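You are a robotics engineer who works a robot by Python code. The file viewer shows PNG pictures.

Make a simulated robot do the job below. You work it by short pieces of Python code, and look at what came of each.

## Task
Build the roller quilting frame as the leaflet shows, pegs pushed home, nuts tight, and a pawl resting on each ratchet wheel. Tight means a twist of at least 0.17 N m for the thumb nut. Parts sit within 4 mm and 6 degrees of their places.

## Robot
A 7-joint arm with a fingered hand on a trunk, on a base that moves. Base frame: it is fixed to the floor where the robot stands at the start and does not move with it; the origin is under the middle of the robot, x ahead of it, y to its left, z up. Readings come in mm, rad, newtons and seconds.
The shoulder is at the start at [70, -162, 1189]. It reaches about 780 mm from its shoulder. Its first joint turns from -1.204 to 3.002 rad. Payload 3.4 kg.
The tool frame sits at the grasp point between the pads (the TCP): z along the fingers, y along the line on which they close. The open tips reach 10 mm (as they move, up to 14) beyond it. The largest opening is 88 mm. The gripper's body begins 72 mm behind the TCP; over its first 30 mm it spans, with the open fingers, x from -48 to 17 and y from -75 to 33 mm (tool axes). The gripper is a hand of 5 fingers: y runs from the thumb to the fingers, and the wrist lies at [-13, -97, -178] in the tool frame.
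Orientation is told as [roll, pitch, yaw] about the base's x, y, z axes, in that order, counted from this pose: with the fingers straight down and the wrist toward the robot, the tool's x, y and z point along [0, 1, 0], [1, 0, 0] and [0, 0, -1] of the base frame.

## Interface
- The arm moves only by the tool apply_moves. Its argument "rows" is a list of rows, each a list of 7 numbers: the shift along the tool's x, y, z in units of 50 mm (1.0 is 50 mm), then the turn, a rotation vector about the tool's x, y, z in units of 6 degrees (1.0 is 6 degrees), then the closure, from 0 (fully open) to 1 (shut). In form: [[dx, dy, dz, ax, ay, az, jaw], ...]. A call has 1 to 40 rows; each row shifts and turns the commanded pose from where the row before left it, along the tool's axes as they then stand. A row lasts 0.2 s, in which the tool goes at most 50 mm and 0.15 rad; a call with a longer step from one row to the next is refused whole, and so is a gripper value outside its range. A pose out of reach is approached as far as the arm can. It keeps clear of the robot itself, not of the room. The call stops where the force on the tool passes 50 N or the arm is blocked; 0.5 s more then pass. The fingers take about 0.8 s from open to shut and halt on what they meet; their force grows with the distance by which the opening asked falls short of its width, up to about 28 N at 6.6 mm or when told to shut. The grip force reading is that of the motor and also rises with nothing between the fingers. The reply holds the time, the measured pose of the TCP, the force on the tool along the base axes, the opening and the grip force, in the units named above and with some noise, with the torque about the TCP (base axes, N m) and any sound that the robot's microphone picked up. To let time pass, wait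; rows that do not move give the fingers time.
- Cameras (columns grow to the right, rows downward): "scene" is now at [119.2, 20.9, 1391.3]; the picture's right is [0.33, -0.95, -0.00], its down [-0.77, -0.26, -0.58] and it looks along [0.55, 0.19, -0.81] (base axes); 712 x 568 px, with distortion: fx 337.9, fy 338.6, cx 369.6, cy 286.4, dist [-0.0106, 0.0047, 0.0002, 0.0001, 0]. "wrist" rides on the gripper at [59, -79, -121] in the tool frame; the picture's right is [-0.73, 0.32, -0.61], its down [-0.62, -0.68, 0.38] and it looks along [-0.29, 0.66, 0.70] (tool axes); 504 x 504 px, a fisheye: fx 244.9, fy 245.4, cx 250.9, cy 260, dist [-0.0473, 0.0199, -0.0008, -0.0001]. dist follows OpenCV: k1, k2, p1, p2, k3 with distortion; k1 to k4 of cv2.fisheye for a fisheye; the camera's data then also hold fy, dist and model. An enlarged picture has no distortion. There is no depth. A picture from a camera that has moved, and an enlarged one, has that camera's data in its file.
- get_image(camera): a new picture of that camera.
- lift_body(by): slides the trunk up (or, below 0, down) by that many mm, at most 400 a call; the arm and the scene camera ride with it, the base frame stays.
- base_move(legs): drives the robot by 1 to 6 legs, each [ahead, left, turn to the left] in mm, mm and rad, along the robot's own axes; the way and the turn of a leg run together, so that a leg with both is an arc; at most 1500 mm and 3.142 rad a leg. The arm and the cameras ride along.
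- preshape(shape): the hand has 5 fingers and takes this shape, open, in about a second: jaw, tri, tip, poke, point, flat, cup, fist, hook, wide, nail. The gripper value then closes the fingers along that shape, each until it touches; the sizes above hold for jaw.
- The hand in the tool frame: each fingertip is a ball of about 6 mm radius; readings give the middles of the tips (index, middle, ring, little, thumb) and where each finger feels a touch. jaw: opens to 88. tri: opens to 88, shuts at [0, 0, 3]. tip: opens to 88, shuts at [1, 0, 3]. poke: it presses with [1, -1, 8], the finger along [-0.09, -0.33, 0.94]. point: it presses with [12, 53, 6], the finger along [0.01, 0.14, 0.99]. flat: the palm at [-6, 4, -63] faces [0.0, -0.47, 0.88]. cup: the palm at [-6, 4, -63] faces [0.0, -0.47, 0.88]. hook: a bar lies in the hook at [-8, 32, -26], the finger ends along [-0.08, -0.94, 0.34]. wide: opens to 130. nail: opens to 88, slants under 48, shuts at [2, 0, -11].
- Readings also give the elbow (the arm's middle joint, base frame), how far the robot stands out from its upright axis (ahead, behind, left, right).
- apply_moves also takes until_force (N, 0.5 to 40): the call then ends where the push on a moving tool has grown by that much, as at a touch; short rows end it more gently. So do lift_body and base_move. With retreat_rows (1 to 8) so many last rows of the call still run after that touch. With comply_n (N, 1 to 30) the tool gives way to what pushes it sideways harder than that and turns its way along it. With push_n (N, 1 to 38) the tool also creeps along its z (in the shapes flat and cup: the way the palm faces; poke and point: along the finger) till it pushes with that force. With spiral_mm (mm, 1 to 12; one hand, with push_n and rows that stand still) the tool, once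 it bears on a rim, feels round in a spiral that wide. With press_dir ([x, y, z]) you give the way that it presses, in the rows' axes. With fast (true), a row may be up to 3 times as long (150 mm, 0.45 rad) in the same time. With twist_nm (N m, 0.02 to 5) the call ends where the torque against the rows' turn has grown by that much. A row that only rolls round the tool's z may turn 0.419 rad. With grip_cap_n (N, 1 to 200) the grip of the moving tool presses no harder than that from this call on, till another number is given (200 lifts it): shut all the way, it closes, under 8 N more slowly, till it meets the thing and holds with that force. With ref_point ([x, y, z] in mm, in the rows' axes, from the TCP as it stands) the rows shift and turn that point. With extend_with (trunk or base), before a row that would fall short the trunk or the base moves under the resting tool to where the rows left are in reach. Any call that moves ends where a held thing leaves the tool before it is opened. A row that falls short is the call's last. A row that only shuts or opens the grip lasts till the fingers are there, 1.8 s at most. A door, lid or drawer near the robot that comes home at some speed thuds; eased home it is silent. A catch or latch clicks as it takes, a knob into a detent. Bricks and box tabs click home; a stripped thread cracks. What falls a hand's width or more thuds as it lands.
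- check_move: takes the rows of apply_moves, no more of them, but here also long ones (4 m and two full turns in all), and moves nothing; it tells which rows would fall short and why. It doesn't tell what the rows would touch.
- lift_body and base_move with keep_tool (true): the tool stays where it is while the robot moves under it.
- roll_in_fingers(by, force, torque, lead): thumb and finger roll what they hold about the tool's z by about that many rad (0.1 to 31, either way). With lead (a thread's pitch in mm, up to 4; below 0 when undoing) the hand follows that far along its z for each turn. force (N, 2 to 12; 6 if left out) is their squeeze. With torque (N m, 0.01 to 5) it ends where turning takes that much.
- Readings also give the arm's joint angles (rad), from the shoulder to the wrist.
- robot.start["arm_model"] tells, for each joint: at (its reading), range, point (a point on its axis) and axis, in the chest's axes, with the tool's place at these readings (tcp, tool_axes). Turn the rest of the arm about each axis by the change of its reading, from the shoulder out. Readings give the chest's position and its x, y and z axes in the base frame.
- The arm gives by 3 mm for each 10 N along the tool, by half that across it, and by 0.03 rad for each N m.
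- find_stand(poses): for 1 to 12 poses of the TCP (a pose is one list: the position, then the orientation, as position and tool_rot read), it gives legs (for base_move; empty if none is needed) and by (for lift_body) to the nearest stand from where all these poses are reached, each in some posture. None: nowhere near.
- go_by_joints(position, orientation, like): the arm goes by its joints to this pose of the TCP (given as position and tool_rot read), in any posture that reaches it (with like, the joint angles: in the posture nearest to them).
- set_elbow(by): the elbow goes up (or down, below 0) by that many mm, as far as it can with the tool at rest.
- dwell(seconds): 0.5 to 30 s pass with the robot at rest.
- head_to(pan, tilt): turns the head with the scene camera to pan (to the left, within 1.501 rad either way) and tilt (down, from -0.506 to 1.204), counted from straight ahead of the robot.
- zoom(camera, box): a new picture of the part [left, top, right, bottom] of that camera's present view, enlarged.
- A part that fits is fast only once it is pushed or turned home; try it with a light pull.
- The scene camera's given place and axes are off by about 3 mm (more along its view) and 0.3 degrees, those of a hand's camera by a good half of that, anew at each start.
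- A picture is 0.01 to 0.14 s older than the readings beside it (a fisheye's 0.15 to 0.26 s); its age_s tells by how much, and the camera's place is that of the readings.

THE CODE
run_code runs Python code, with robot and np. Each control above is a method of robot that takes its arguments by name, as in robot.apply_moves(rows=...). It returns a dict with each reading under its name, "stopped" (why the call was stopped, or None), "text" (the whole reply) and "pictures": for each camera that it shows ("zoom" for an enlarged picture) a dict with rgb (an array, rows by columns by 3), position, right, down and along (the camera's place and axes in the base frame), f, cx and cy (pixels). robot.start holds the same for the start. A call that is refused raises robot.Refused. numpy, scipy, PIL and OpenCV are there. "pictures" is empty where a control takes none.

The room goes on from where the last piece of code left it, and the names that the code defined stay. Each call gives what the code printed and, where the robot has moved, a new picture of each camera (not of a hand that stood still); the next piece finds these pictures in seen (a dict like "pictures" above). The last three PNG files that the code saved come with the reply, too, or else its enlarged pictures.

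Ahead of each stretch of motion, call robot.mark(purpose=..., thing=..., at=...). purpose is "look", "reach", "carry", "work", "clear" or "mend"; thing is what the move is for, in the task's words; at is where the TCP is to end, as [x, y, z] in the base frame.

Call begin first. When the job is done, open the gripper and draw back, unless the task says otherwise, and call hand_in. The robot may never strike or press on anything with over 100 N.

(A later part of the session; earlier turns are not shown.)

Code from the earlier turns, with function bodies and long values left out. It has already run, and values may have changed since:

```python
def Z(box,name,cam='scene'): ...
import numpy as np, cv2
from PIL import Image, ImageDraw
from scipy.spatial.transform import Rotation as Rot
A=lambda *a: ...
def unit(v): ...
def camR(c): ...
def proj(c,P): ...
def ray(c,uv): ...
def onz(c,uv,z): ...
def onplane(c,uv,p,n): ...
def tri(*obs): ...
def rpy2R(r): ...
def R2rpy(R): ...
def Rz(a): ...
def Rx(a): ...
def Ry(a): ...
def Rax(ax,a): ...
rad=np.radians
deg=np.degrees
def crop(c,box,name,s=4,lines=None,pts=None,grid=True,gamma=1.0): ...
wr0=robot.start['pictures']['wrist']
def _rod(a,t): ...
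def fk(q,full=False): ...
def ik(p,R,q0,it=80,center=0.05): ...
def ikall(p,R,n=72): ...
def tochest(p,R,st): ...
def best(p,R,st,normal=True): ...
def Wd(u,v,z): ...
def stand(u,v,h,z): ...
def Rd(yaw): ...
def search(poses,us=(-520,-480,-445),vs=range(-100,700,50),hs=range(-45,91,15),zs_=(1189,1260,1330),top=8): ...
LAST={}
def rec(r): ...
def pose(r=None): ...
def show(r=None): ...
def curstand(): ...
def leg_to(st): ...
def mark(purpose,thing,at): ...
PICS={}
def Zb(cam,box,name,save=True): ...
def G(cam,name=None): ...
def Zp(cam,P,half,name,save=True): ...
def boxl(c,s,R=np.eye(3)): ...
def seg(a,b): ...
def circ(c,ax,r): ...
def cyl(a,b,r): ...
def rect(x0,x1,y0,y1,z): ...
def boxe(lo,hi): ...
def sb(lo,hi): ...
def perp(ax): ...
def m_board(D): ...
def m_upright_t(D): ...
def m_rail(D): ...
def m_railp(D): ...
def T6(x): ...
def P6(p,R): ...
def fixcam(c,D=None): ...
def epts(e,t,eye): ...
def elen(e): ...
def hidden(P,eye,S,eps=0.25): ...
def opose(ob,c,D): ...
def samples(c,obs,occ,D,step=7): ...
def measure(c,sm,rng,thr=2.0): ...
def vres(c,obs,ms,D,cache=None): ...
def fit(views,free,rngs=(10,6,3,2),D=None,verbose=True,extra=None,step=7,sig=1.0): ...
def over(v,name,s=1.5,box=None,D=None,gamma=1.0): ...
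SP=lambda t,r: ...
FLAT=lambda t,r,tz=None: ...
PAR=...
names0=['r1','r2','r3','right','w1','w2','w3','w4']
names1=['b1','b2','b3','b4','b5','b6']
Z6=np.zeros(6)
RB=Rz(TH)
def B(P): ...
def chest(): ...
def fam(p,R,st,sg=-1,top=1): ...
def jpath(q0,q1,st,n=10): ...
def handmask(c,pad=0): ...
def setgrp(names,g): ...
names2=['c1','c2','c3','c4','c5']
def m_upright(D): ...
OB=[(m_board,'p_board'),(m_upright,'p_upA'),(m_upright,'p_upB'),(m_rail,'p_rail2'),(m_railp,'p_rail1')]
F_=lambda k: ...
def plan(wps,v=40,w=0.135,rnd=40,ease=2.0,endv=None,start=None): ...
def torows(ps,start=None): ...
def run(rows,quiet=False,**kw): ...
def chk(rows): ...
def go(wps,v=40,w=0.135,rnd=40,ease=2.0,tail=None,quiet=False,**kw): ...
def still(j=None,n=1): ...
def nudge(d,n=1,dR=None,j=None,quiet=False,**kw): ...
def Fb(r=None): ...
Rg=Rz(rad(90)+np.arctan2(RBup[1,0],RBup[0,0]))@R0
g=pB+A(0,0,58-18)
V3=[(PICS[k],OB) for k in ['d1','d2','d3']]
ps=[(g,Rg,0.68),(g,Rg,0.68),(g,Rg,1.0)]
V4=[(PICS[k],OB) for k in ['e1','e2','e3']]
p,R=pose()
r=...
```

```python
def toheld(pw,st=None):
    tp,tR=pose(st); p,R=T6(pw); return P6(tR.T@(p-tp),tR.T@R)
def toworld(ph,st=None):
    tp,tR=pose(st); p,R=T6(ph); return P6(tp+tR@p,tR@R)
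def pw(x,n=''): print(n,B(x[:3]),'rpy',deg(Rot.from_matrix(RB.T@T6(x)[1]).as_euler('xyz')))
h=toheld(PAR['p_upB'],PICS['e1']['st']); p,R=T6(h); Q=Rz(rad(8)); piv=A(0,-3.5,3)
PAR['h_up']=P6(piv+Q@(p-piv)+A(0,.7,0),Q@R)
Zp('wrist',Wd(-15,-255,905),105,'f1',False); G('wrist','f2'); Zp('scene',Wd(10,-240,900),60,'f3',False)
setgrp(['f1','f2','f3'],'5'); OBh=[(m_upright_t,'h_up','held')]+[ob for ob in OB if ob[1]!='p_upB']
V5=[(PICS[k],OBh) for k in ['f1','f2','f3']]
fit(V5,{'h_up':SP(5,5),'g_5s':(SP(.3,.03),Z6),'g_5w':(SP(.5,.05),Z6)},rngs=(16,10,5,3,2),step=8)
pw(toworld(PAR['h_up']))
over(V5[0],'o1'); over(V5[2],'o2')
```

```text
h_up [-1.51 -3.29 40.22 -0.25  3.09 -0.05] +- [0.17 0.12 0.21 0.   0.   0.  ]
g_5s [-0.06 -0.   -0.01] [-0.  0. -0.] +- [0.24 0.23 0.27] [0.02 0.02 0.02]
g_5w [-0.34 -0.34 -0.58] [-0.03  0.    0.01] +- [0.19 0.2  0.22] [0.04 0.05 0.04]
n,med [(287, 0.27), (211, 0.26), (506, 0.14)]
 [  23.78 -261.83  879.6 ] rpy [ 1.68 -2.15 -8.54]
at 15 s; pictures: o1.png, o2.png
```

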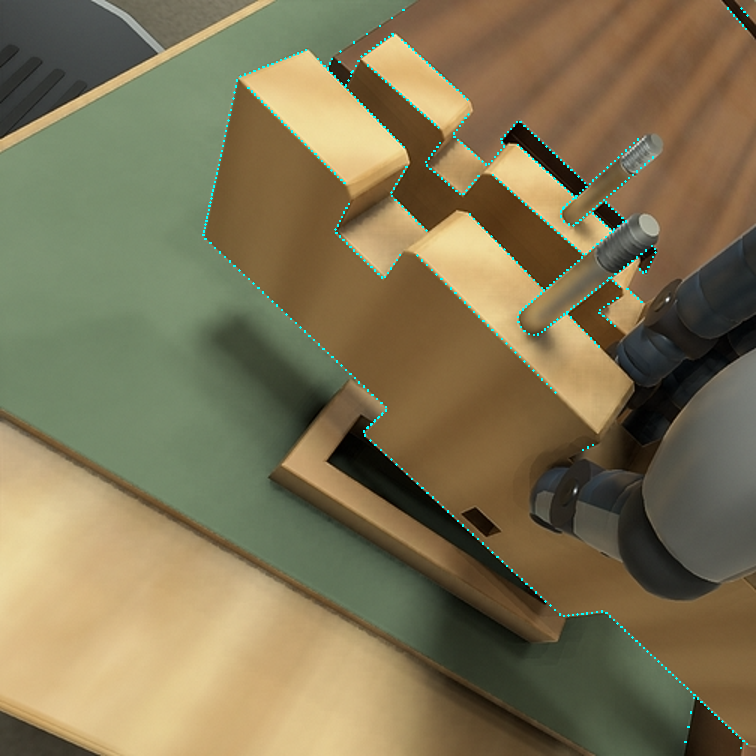

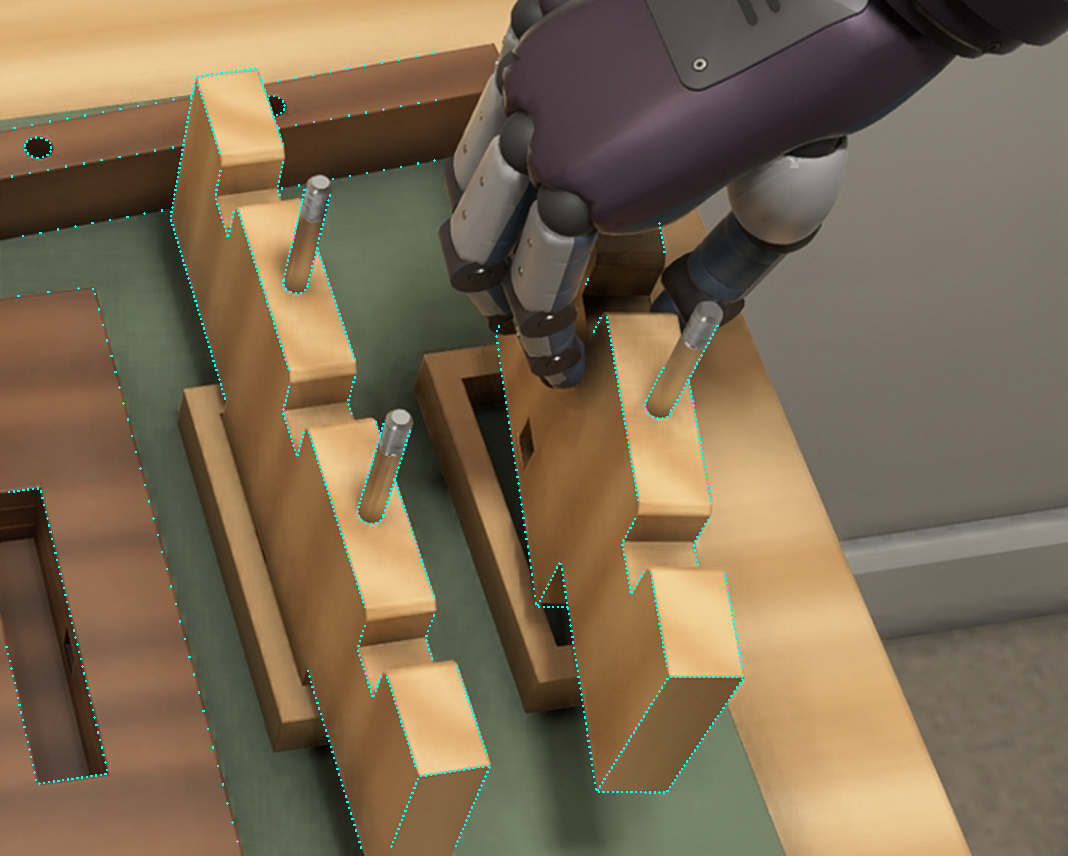

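```python
def toolfor(pobj,Robj,h):
    p,R=T6(h); tR=Robj@R.T; return pobj-tR@p,tR
def Bd(u,v,z):  # point in the fitted board's own frame (z from its top)
    p,R=T6(PAR['p_board']); return p+R@A(u,v,z)
def RBd(): return T6(PAR['p_board'])[1]
pt,Rt=toolfor(Bd(0,125,31),RBd(),PAR['h_up']); print(B(pt))
p,R=pose()
ps=plan([(Wd(22,-258,1045),Rt,1),(Wd(10,-120,1045),Rt,1),(pt+A(0,0,50),Rt,1),(pt,Rt,1)],v=42,rnd=[30,60,40])
rows=torows(ps); print(len(rows),chk(rows)); print(np.array([B(x[0]) for x in ps]).round(0).tolist())
r=run(rows); print(r['fingertips'])
```

```text
[ -1.37 128.66 925.52]
16 every row is in reach
fingertips at the last pose, as now bent (base frame): [[560.0, 211.0, 921.0], [573.0, 215.0, 922.0], [586.0, 218.0, 925.0], [599.0, 222.0, 934.0], [570.0, 191.0, 924.0]]
[[22.0, -258.0, 931.0], [22.0, -258.0, 962.0], [22.0, -258.0, 1003.0], [21.0, -247.0, 1040.0], [18.0, -207.0, 1045.0], [14.0, -167.0, 1045.0], [11.0, -126.0, 1042.0], [9.0, -86.0, 1035.0], [7.0, -47.0, 1025.0], [5.0, -8.0, 1014.0], [3.0, 31.0, 1003.0], [1.0, 70.0, 992.0], [-0.0, 109.0, 979.0], [-1.0, 129.0, 953.0], [-1.0, 129.0, 933.0], [-1.0, 129.0, 926.0]]
t 19.3 B [ -0.64 127.81 925.5 ] rpy [ 2.23  1.43 99.36] F [ 0.62 -0.44 -0.9 ] T [0.01 0.02 0.02] w 5.7 g 28.1 q [ 1.4   0.44 -1.96  1.41  1.98 -0.59 -0.78] stop: None
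    {'touch': [[5.2, 4.8, 4.4], [-8.6, 3.4, 2.7], [-22.6, 1.4, -0.6], [-35.8, 0.6, -10.4], [0.3, -11.9, 1.5]], "joints allow a turn about the tool's z of": [0.175, -0.873]}
[[6.2, 8.0, 3.4], [-9.2, 6.5, 3.2], [-23.3, 6.1, -0.2], [-35.8, 4.1, -10.1], [-0.6, -15.3, 2.1]]
at 19 s; pictures: scene, wrist
```

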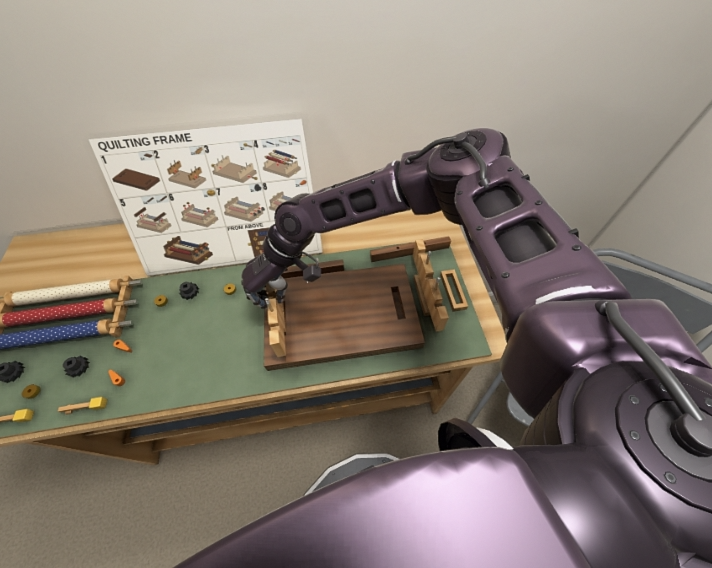

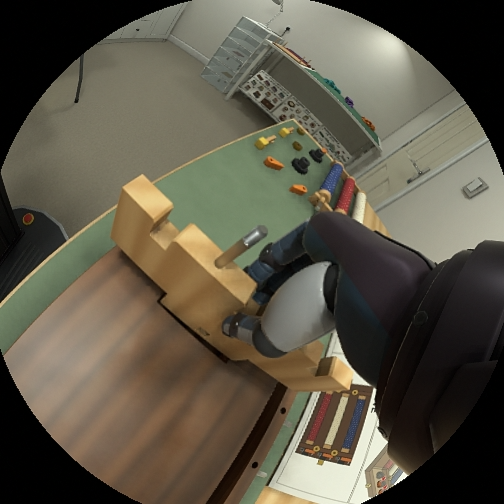

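```python
NG=[5]
def shots(specs):
    NG[0]+=1; names=[]
    for i,(cam,P,half) in enumerate(specs):
        n='s%d_%d'%(NG[0],i); names.append(n)
        if P is None: G(cam,n)
        else: Zp(cam,P,half,n,False)
    setgrp(names,str(NG[0])); return names
def gfree(names,s=(.3,.03),w=(.6,.06)):
    return {PICS[k]['grp']:(SP(*(s if PICS[k]['cam']=='scene' else w)),Z6) for k in names}
nm=shots([('wrist',Wd(-25,125,875),100),('wrist',None,0),('scene',Wd(-20,125,880),59),('scene',Wd(0,0,860),100)])
Vv=[(PICS[k],OBh) for k in nm]
fit(Vv,{'h_up':SP(3,3),**gfree(nm)},rngs=(10,5,3,2),step=8)
def rel(x,ref='p_board'):
    p,R=T6(PAR[ref]); q,Q=T6(x); return R.T@(q-p),deg(Rot.from_matrix(R.T@Q).as_euler('xyz'))
print(rel(toworld(PAR['h_up'])))
over(Vv[0],'o1'); over(Vv[2],'o2')
```

```text
h_up [-1.74 -2.84 38.84 -0.16  3.11 -0.05] +- [0.34 0.17 0.58 0.   0.   0.  ]
g_6w [-0.31  0.43 -0.07] [ 0.01  0.03 -0.  ] +- [0.3  0.25 0.45] [0.05 0.05 0.05]
g_6s [ 0.01 -0.02 -0.17] [-0.    0.01 -0.01] +- [0.22 0.24 0.23] [0.02 0.02 0.02]
n,med [(196, 0.35), (179, 0.21), (225, 0.28), (539, 0.18)]
(array([  1.02, 124.84,  32.32]), array([0.12, 0.48, 3.67]))
at 19 s; pictures: o1.png, o2.png
```

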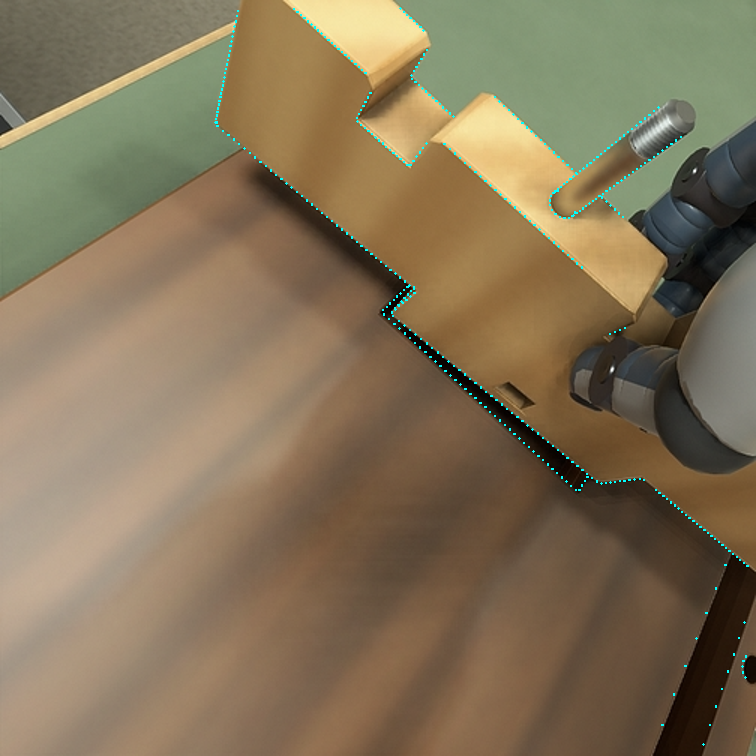

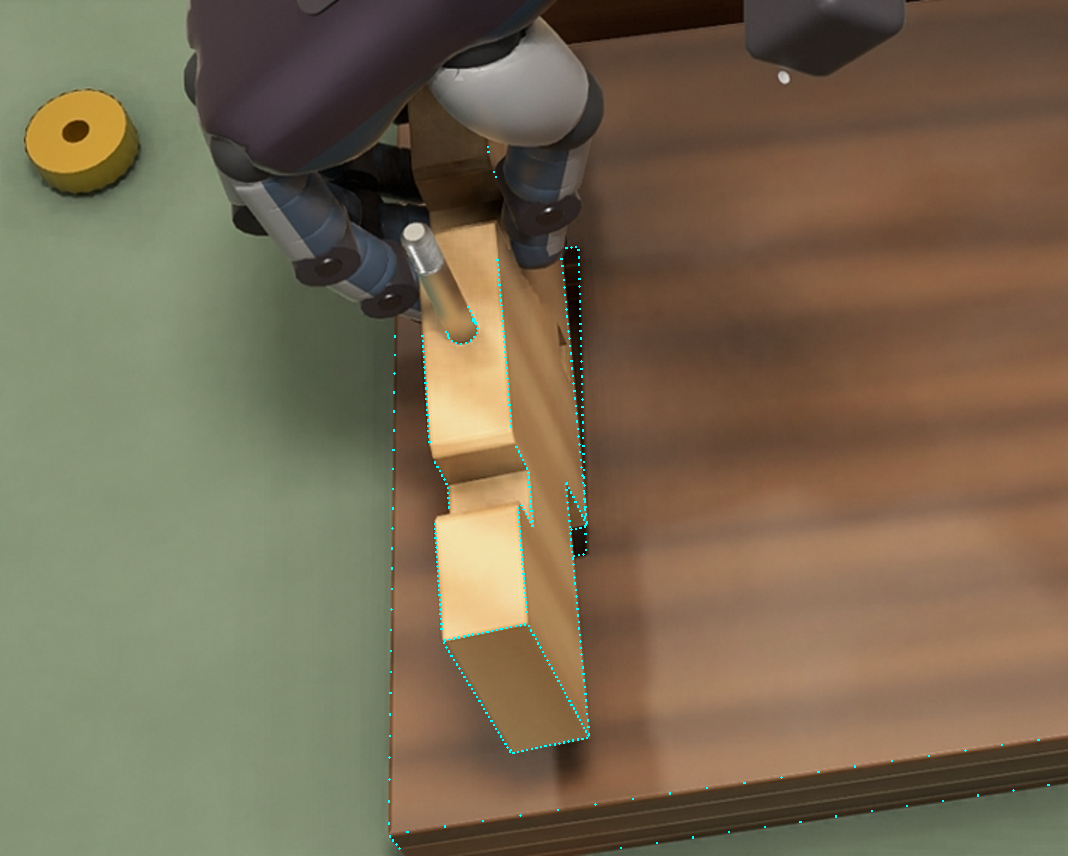

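```python
pt,Rt=toolfor(Bd(0,125,25.5),RBd(),PAR['h_up'])
go([(pt,Rt,1)],v=5,w=0.04); print(LAST['fingertips'])
def look_up(vv,OBx):
    nm=shots([('wrist',Wd(-25,vv,875),100),('wrist',None,0),('scene',Wd(-20,vv,875),59),('scene',Wd(0,0,860),100)])
    Vv=[(PICS[k],OBx) for k in nm]
    fit(Vv,{'h_up':SP(3,3),**gfree(nm)},rngs=(10,5,3,2),step=8)
    print(rel(toworld(PAR['h_up']))); over(Vv[0],'o1'); over(Vv[2],'o2'); return Vv
Vv=look_up(125,OBh)
```

```text
t 20.4 B [ -1.72 128.04 919.  ] rpy [ 1.89  1.55 95.81] F [-0.39  0.08 -1.6 ] T [ 0.01 -0.03  0.02] w 5.7 g 28.4 q [ 1.41  0.44 -2.01  1.44  1.93 -0.52 -0.67] stop: None
    {'touch': [[6.5, 5.5, 4.0], [-8.8, 3.8, 2.4], [-21.1, 2.1, 0.0], [-36.0, 1.1, -10.1], [0.1, -12.3, 2.0]], "joints allow a turn about the tool's z of": [0.0, -1.047]}
[[6.2, 8.0, 3.4], [-9.2, 6.5, 3.2], [-23.3, 6.1, -0.2], [-35.8, 4.1, -10.1], [-0.6, -15.3, 2.1]]
h_up [-2.68 -2.49 42.72 -0.16  3.11 -0.05] +- [0.33 0.17 0.55 0.   0.   0.  ]
g_7w [-0.35  0.01  0.19] [-0.01 -0.01  0.01] +- [0.31 0.24 0.44] [0.05 0.05 0.05]
g_7s [ 0.18 -0.1  -0.36] [-0.01  0.01 -0.01] +- [0.22 0.24 0.22] [0.02 0.02 0.02]
n,med [(193, 0.31), (174, 0.46), (226, 0.26), (544, 0.19)]
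(array([  0.74, 125.31,  21.92]), array([0.08, 0.4 , 0.06]))
at 20 s; pictures: scene, wrist, o1.png, o2.png
```

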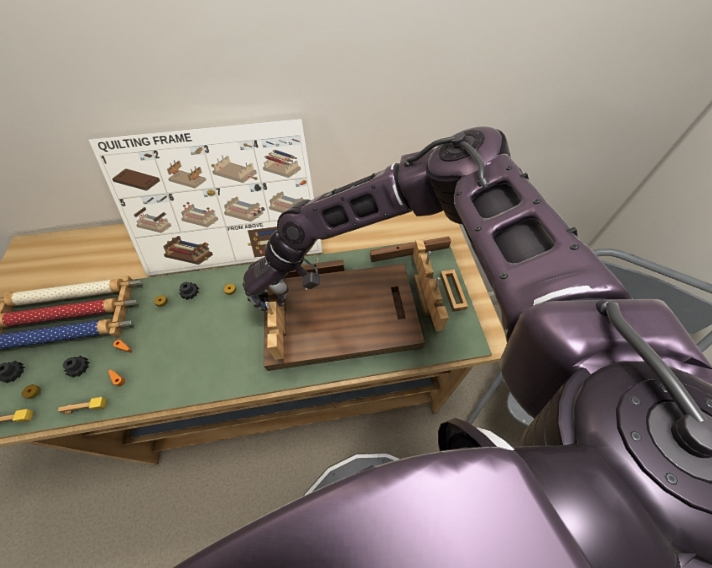

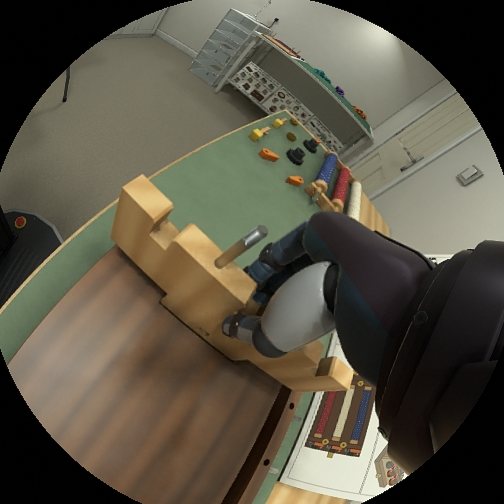

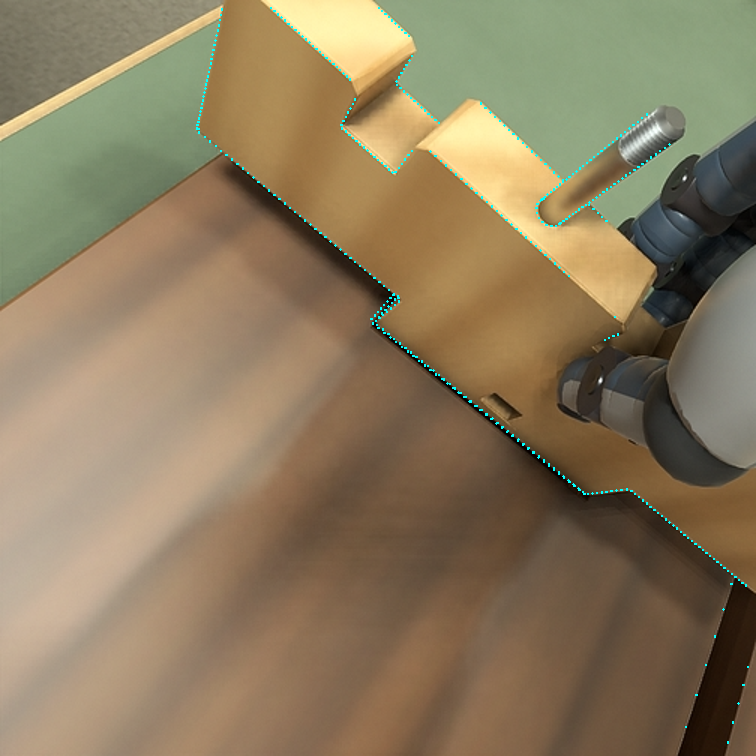

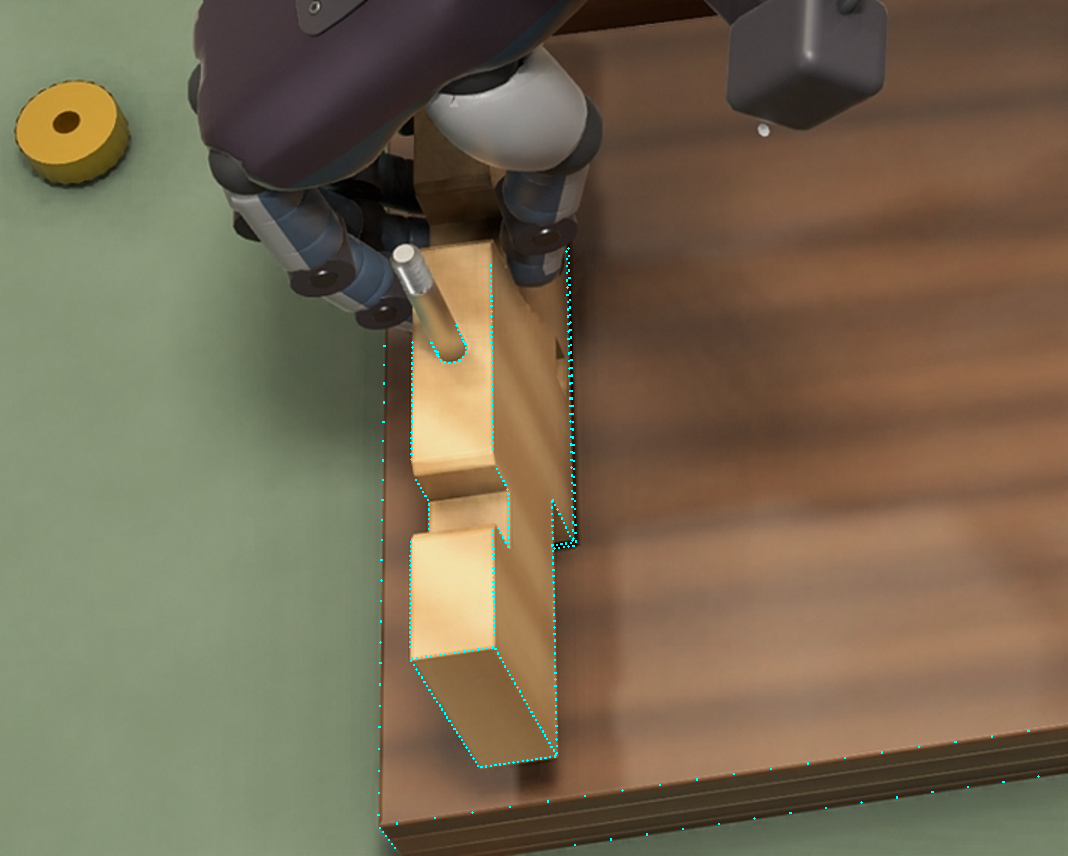

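```python
for k in ['c3','d2','e2','f1','f2','s6_0','s6_1','s7_0','s7_1']:
    c=PICS[k]; tp,tR=pose(c['st']); print(k,tR.T@(c['position']-tp),np.round(tR.T@c['along'],4).tolist(),c.get('age_s'))
for k in ['s6_0','s6_1','s7_0','s7_1']:
    D=dict(PAR); D['h_up']=A(-2,-2.7,40.5,-0.16,3.11,-0.05); D[PICS[k]['grp']]=Z6.copy()
    fit([(PICS[k],OBh[:1])],{'h_up':SP(5,5)},rngs=(10,5,3,2),step=5,D=D)
a=PICS['s6_1']['rgb'].astype(int); b=PICS['s7_1']['rgb'].astype(int)
Image.fromarray(np.clip(np.abs(a-b)*3,0,255).astype(np.uint8)).save('o1.png')
```

```text
c3 [  58.35  -78.75 -121.87] [-0.289, 0.6563, 0.697] 0.225
d2 [  59.28  -79.03 -120.53] [-0.2905, 0.6561, 0.6965] 0.222
e2 [  60.01  -77.58 -119.89] [-0.2923, 0.6566, 0.6953] 0.213
f1 [  58.35  -79.57 -120.22] [-0.2886, 0.6582, 0.6953] 0.206
f2 [  58.35  -79.57 -120.22] [-0.2886, 0.6582, 0.6953] 0.206
s6_0 [  58.99  -78.88 -120.86] [-0.2889, 0.6563, 0.6971] 0.209
s6_1 [  58.99  -78.88 -120.86] [-0.2889, 0.6563, 0.6971] 0.209
s7_0 [  57.79  -78.79 -117.47] [-0.2903, 0.6573, 0.6955] 0.221
s7_1 [  57.79  -78.79 -117.47] [-0.2903, 0.6573, 0.6955] 0.221
h_up [-1.81 -3.08 39.31 -0.15  3.11 -0.05] +- [0.15 0.23 0.48 0.   0.   0.  ]
n,med [(246, 0.21)]
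h_up [-1.44 -3.06 39.3  -0.15  3.11 -0.04] +- [0.32 0.35 0.61 0.01 0.   0.01]
n,med [(168, 0.16)]
h_up [-3.12 -2.84 42.35 -0.16  3.11 -0.05] +- [0.15 0.23 0.46 0.   0.   0.  ]
n,med [(250, 0.16)]
h_up [-2.71 -2.52 42.48 -0.16  3.11 -0.05] +- [0.3  0.34 0.56 0.01 0.   0.01]
n,med [(172, 0.17)]
at 20 s; pictures: o1.png
```

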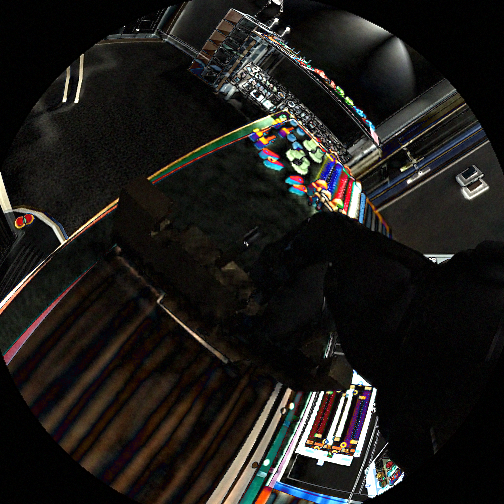

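```python
tp,tR=pose(robot.start); MT=tR.T@(wr0['position']-tp); MR=tR.T@camR(wr0); print(MT)
def tcp_from(c):
    R=camR(c)@MR.T; return A(c['position'])-R@MT,R
for i in range(2):
    p,R=tcp_from(G('wrist')); print(B(p),deg(R2rpy(RB.T@R)))
print(LAST['chest position'],LAST['joint angles'], PICS['s7_2']['position'],PICS['s6_2']['position'])
r=rec(robot.dwell(seconds=0.5)); show(); print(LAST['chest position'],LAST['joint angles'])
p,R=tcp_from(G('wrist')); print(B(p),deg(R2rpy(RB.T@R)))
```

```text
[  59.28  -78.8  -120.56]
[ -0.18 128.63 916.27] [ 1.83  1.29 95.75]
[ -0.18 128.63 916.27] [ 1.83  1.29 95.75]
[138.4, -26.7, 1289.5] [1.407, 0.436, -2.007, 1.442, 1.932, -0.517, -0.67] [ 252.7    0.8 1487.9] [ 252.7    0.7 1487.9]
t 20.9 B [ -1.64 127.93 919.1 ] rpy [ 1.89  1.55 95.81] F [ 0.42  0.52 -0.6 ] T [-0.01 -0.01 -0.02] w 5.5 g 27.9 q [ 1.41  0.44 -2.01  1.44  1.93 -0.52 -0.67] stop: None
    {'mean force': [-0.01, -0.1, -1.32], 'touch': [[5.4, 5.5, 4.2], [-9.4, 3.8, 2.3], [-22.3, 2.5, 0.2], [-36.3, 1.1, -9.4], [0.1, -12.6, 1.6]]}
[138.3, -26.8, 1289.5] [1.407, 0.436, -2.007, 1.442, 1.93, -0.517, -0.668]
[ -0.06 128.51 916.38] [ 1.81  1.29 95.75]
at 21 s; pictures: scene, wrist
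```

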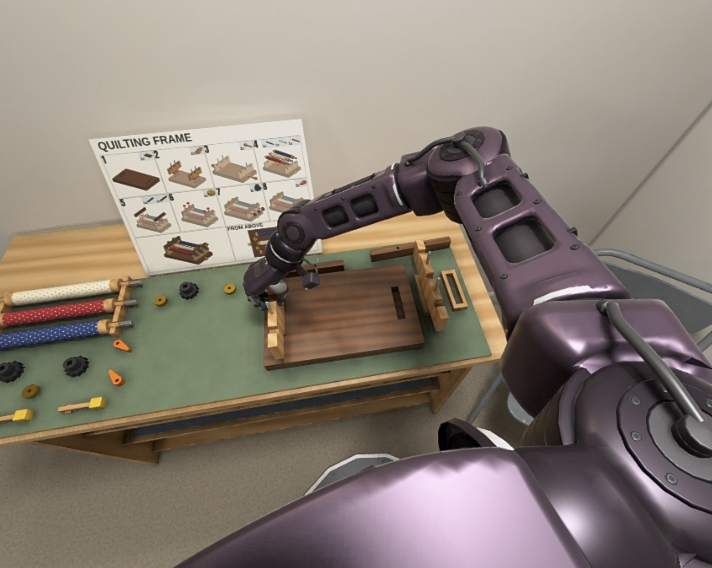

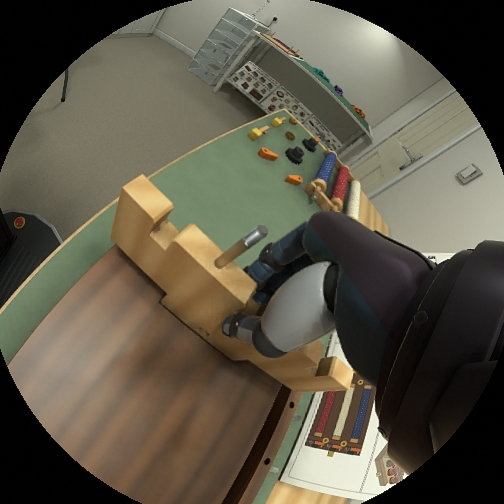

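```python
lib9=r'''
MT=A(59.0,-78.9,-120.8)
def tcp_from(c):
    R=camR(c)@MR.T; return A(c['position'])-R@MT,R
def rec(r):
    if 'position' in r:
        LAST.clear(); LAST.update({k:v for k,v in r.items() if k!='pictures'})
        LAST['true']=tcp_from(robot.get_image(camera='wrist')['pictures']['wrist'])
    return r
def pose(r=None):
    r=r or LAST
    if 'true' in r: return r['true'][0].copy(),r['true'][1].copy()
    return A(r['position']),rpy2R(r['tool_rot'])
def show(r=None):
    r=r or LAST; p,R=pose(r); rp=deg(R2rpy(RB.T@R)); F=A(r.get('mean force',r['wrist_force'])); T=A(r['wrist_torque'])
    print('t',r['time'],'B',B(p),'rpy',rp,'(read-true',RB.T@(A(r['position'])-p),') F',RB.T@F,'T',RB.T@T,'w',r['width'],'g',r['grip_force'],'q',A(r['joint angles']),'stop:',r.get('stopped'))
    known=('true','mean force','stopped','time','position','tool_rot','wrist_force','wrist_torque','width','grip_force','shape','fingertips','joint angles','elbow','trunk travel left (down, up)','robot x, y, heading','stands out','chest position','chest axes','head pan, tilt','pictures','text','arm_model',"joints allow a turn about the tool's z of")
    ex={k:v for k,v in r.items() if k not in known}
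    if ex: print('   ',ex)
'''
open('lib9.py','w').write(lib9); exec(lib9)
LAST['true']=tcp_from(G('wrist'))
for grp in [names0,names1,names2,['d1','d2','d3'],['e1','e2','e3'],['f1','f2','f3'],['s6_0','s6_1','s6_2','s6_3'],['s7_0','s7_1','s7_2','s7_3']]:
    wv=[k for k in grp if PICS[k]['cam']=='wrist'][0]
    for k in grp: PICS[k]['st']['true']=tcp_from(PICS[wv])
PAR['h_up']=A(-1.8,-2.8,39.3,*PAR['h_up'][3:])
fit(Vv,{'h_up':SP(3,3),**gfree(['s7_0','s7_2'])},rngs=(5,3,2),step=8); print(rel(toworld(PAR['h_up'])))
mark('work','upright',Wd(0,128,894))
r=nudge((-0.5,-0.2,-26),n=8,until_force=10)
print(rel(toworld(PAR['h_up'])))
```

```text
h_up [-1.32 -3.21 40.06 -0.16  3.11 -0.04] +- [0.34 0.18 0.56 0.   0.   0.  ]
g_7w [-0.26  0.03  0.07] [-0.01 -0.02  0.01] +- [0.31 0.25 0.44] [0.05 0.05 0.05]
g_7s [ 0.18 -0.1  -0.36] [-0.01  0.01 -0.01] +- [0.22 0.24 0.22] [0.02 0.02 0.02]
n,med [(193, 0.29), (174, 0.44), (226, 0.26), (544, 0.19)]
(array([  0.93, 125.24,  21.76]), array([0.07, 0.42, 0.07]))
t 22.1 B [ -1.45 130.23 917.15] rpy [ 1.46  1.32 95.78] (read-true [-0.18 -1.29 -0.45] ) F [-0.2  -0.47  0.5 ] T [-0.01  0.02 -0.01] w 5.9 g 28.4 q [ 1.4   0.43 -2.    1.44  1.92 -0.51 -0.66] stop: stopped in row 4: the force on the tool changed by as much as was asked; the commanded pose now lies on the row's line, as far along as the tool got
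    {'touch': [[5.7, 4.8, 4.0], [-8.7, 3.5, 3.4], [-21.5, 2.6, -0.5], [-35.5, 0.4, -9.9], [-1.2, -12.1, 1.7]], 'stopped in row 4': "the force on the tool changed by as much as was asked; the commanded pose now lies on the row's line, as far along as the tool got"}
(array([  0.08, 126.9 ,  22.77]), array([0.08, 0.07, 0.11]))
at 22 s; pictures: scene, wrist
```

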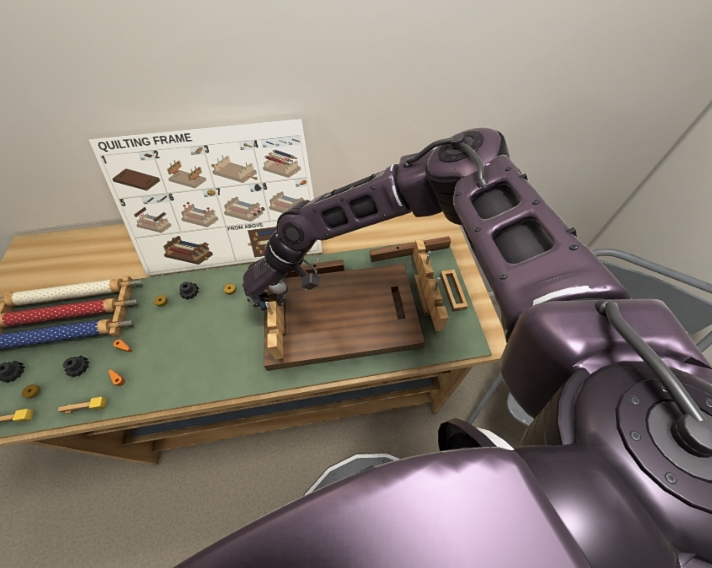

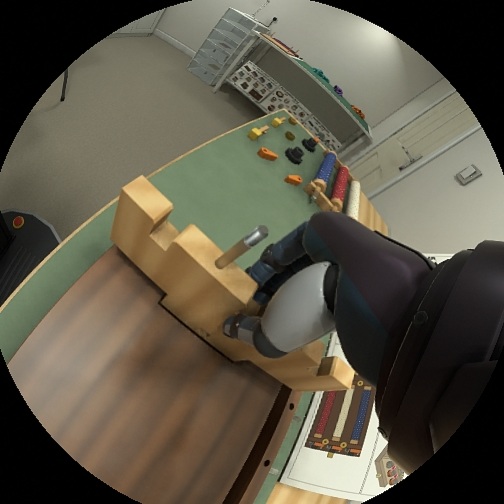

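```python
Vv=look_up(125,OBh)
D=dict(PAR); fit(Vv,{'upright':[0,0,0,0,0,0,0,0,1,3],'h_up':SP(1,1)},rngs=(3,2),D=D)
```

```text
h_up [-1.55 -3.95 38.39 -0.15  3.11 -0.05] +- [0.34 0.18 0.55 0.   0.   0.  ]
g_8w [-0.27  0.07 -0.49] [0.02 0.02 0.01] +- [0.29 0.26 0.44] [0.05 0.05 0.05]
g_8s [ 0.05  0.01 -0.16] [-0.01  0.   -0.  ] +- [0.22 0.24 0.23] [0.02 0.02 0.02]
n,med [(183, 0.28), (178, 0.23), (227, 0.27), (545, 0.17)]
(array([  0.42, 126.23,  24.45]), array([ 0.57, -0.17,  0.46]))
upright [200.2   16.06  58.    13.12  14.37  66.09   2.94  39.    80.03  23.87] +- [0.   0.   0.   0.   0.   0.   0.   0.   0.56 0.64]
h_up [-1.52 -3.88 38.36 -0.14  3.11 -0.05] +- [0.18 0.13 0.22 0.   0.   0.  ]
n,med [(211, 0.3), (199, 0.23), (248, 0.26), (589, 0.17)]
at 22 s; pictures: o1.png, o2.png
```

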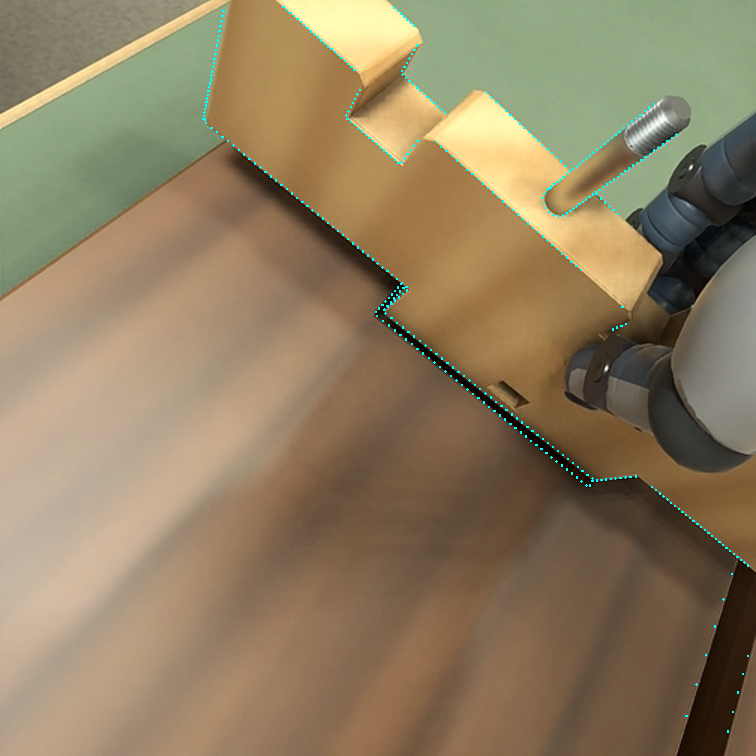

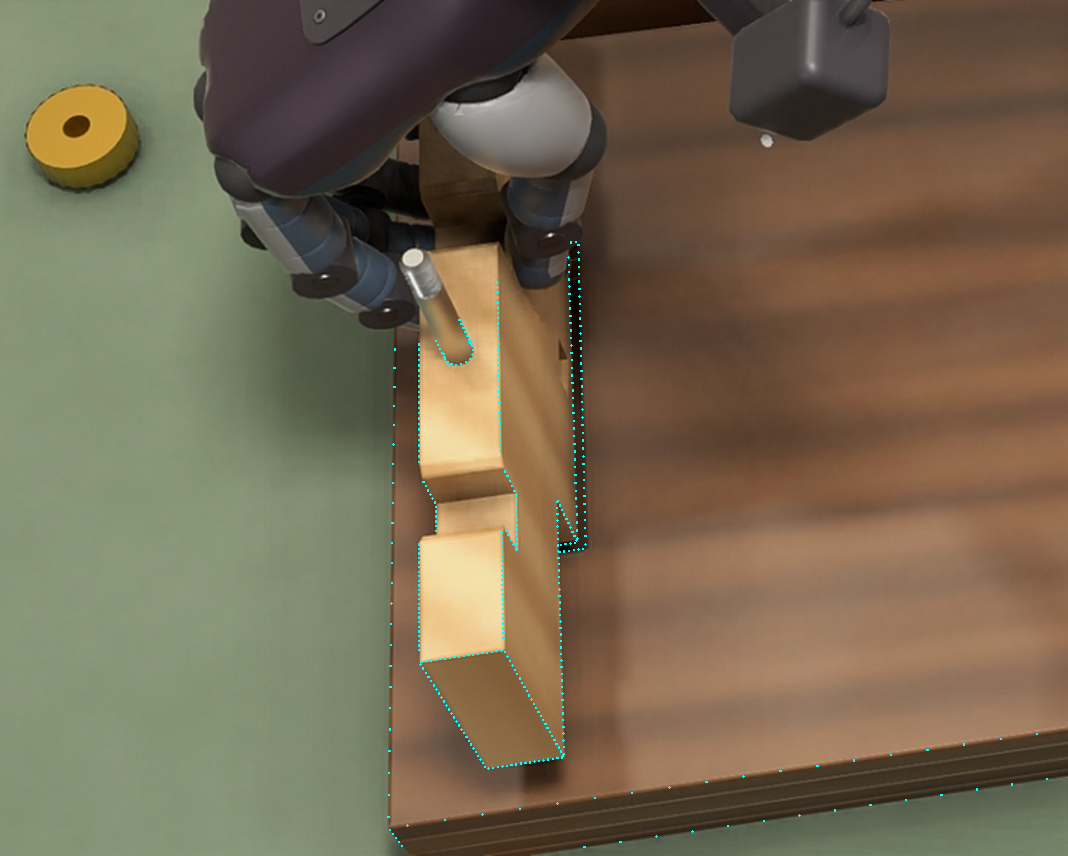

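```python
PAR['upright'][9]=24
def tip(h='h_up',pt=(0,0,-24),ref='p_board'):
    p,R=T6(toworld(PAR[h])); q,Q=T6(PAR[ref]); return Q.T@(p+R@A(pt)-q),deg(Rot.from_matrix(Q.T@R).as_euler('xyz'))
print(tip())
nudge((-0.3,-1.5,0),n=2,dR=(-0.3,0,-0.4)); print(tip())
t,_=tip()
if abs(t[1]-125)<0.6 and abs(t[0])<0.7:
    nudge((0,0,-27),n=9,until_force=6); print(tip())
```

```text
(array([  0.49, 126.47,   0.45]), array([ 0.57, -0.17,  0.46]))
t 23.0 B [ -3.61 127.58 916.7 ] rpy [ 1.68  1.58 95.26] (read-true [ 1.13  0.73 -1.1 ] ) F [-0.08  0.12 -1.5 ] T [0.06 0.03 0.02] w 5.9 g 27.8 q [ 1.41  0.44 -2.02  1.45  1.91 -0.5  -0.64] stop: None
    {'touch': [[4.8, 5.3, 2.4], [-8.9, 4.0, 3.0], [-22.2, 1.9, 0.2], [-36.1, 0.8, -9.6], [-1.2, -11.7, 1.8]]}
(array([ -1.92, 123.51,   0.02]), array([ 0.29,  0.02, -0.07]))
at 23 s; pictures: scene, wrist
```

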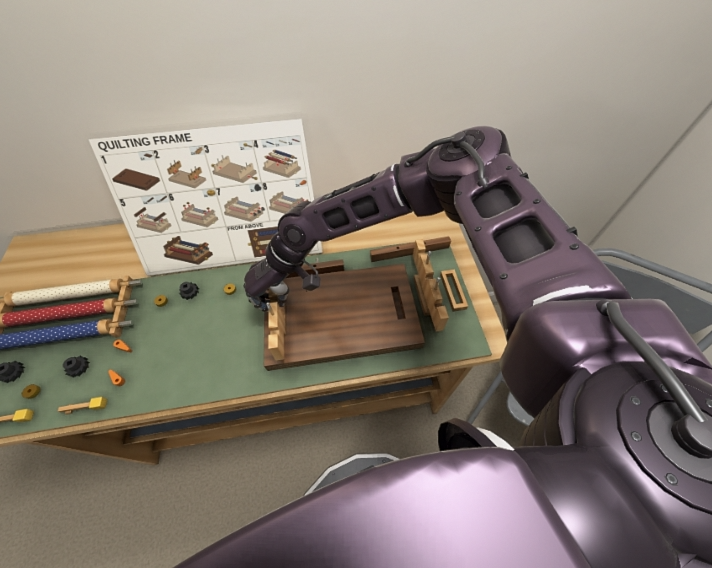

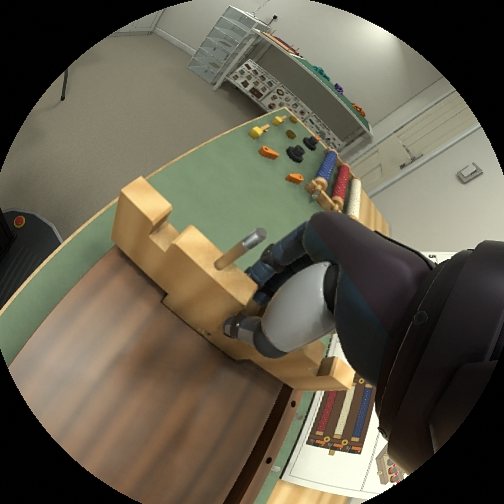

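```python
LOG=[PICS[k]['st'] for k in ['w1','b3','c3','d2','e2','f2','s6_1','s7_1','s8_1']]+[dict(LAST)]
def jac(st):
    q=A(st['joint angles']); p,R,P,Ax=fk(q,True); ax=A(st['chest axes']); Rc=ax.T
    return np.vstack([Rc@np.cross(Ax,p-P).T,Rc@Ax.T*200])
def dtrue(st):
    p,R=st['true']; return np.r_[p-A(st['position']),200*Rot.from_matrix(R@rpy2R(st['tool_rot']).T).as_rotvec()]
np.set_printoptions(precision=2,suppress=True,linewidth=200)
qp=None
for st in LOG:
    J=jac(st); d=dtrue(st); q=A(st['joint angles']); N=np.linalg.svd(J)[2][-1]
    print('dq mrad',1000*np.linalg.pinv(J)@d,' move',None if qp is None else (1000*(q-qp)).round(0),' null',N); qp=q
```

```text
dq mrad [-1.15  0.72  0.3   0.55 -0.97  1.03  1.72]  move None  null [-0.15 -0.48  0.52  0.   -0.38 -0.56  0.14]
dq mrad [ 0.84  0.65  0.7  -0.4  -0.27  0.06  0.05]  move [ 3.  2. -2. -1.  7.  0. -4.]  null [-0.15 -0.48  0.52  0.   -0.38 -0.56  0.14]
dq mrad [ 1.54 -0.92  1.57 -2.3   3.35 -3.55  0.71]  move [ 1685.  -824. -2124.  -548.   584.  -285. -2258.]  null [-0.6   0.05  0.75  0.   -0.2  -0.11  0.12]
dq mrad [-1.82  1.22  1.69  1.02  2.96  1.17 -4.11]  move [-318. -160.   35. -219.  192.  143. -273.]  null [-0.48  0.06  0.74  0.   -0.39 -0.12  0.22]
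dq mrad [-2.87  2.08  1.51  7.82  2.98  8.35 -1.93]  move [-2. -2. -2. -1. -7.  4. -3.]  null [-0.48  0.06  0.74  0.   -0.4  -0.12  0.22]
dq mrad [ -4.12  -2.22   3.18  -7.08   8.52  -4.08 -10.33]  move [108.  52. -37.  90. -61. -12.  94.]  null [-0.52  0.06  0.74  0.   -0.34 -0.13  0.19]
dq mrad [-0.34  0.25  1.36  0.66 -0.24  0.55 -3.23]  move [  79. -827.  -14.   88. -468.  324.  985.]  null [-0.33  0.12  0.57  0.   -0.61 -0.34  0.27]
dq mrad [-11.98  -1.87   7.1  -13.07   4.98   1.19 -15.3 ]  move [  9.  -2. -45.  28. -52.  75. 108.]  null [-0.32  0.14  0.56  0.   -0.61 -0.35  0.27]
dq mrad [-2.49 -0.35  4.38 -1.64  2.2   1.01 -5.81]  move [ -4.  -1.   3.  -4. -14.   4.   9.]  null [-0.32  0.14  0.56  0.   -0.61 -0.36  0.26]
dq mrad [ 3.54  6.25 -3.21 12.54 -5.33  8.    6.7 ]  move [  5.   3. -14.  14. -12.   9.  26.]  null [-0.33  0.14  0.56  0.   -0.6  -0.36  0.26]
at 23 s; pictures: none, as the robot has not moved
```

```python
nm9=shots([('wrist',Wd(-25,125,875),100),('wrist',None,0),('scene',Wd(-20,125,875),59),('scene',Wd(0,0,860),100)])
OBs=[ob for ob in OB if ob[1] not in('p_upB',)]
for s in ['s6','s7','s8','s9']:
    D=dict(PAR); cs=[PICS[s+'_0'],PICS[s+'_1']]; g=cs[0]['grp']
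    fit([(c,OBs,OBh[:1]) for c in cs],{g:(SP(4,.5),Z6)},rngs=(6,4,2,2),step=4,D=D)
    st=cs[0]['st']; print(s,'read-cam',A(st['position'])-st['true'][0],'chest',st['chest position'])
for k,ob in [('c3',OB),('d2',[OB[0],OB[1]]),('e2',[OB[0],OB[1]]),('f2',[OB[0],OB[1]])]:
    st=PICS[k]['st']; print(k,'read-cam',A(st['position'])-st['true'][0],'fit',PAR[PICS[k]['grp']][:3])
```

```text
g_6w [-1.52  0.13  1.32] [-0.01  0.04 -0.01] +- [1.57 1.3  1.21] [0.34 0.39 0.21]
n,med [(68, 0.24), (123, 0.24)]
s6 read-cam [ 0.06 -0.4  -0.31] chest [138.3, -26.8, 1289.5]
g_7w [-1.58 -1.    2.  ] [-0.1  -0.17  0.24] +- [1.55 1.34 1.29] [0.36 0.4  0.25]
n,med [(56, 0.15), (116, 0.24)]
s7 read-cam [-1.08 -0.9   2.96] chest [138.4, -26.7, 1289.5]
g_8w [-1.5  -0.55  0.55] [ 0.02 -0.01  0.  ] +- [1.5  1.29 1.24] [0.35 0.4  0.22]
n,med [(58, 0.16), (118, 0.22)]
s8 read-cam [ 0.1  -1.3  -0.45] chest [137.8, -27.0, 1289.4]
g_9w [-0.07  0.51  0.88] [-0.05 -0.16  0.19] +- [1.83 2.02 2.36] [0.37 0.42 0.34]
n,med [(14, 0.85), (90, 0.18)]
s9 read-cam [ 0.95  0.95 -1.1 ] chest [138.3, -26.7, 1289.4]
c3 read-cam [-0.48 -0.61 -1.27] fit [ 0.03  0.03 -0.11]
d2 read-cam [ 0.07 -0.18 -0.06] fit [-0.73 -0.59  0.95]
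e2 read-cam [ 0.87 -1.55  0.4 ] fit [-0.2  -0.05 -0.48]
f2 read-cam [-0.62 -0.17  0.12] fit [-0.34 -0.34 -0.58]
at 23 s; pictures: 115_zoom.png, 118_zoom.png, 120_zoom.png
```

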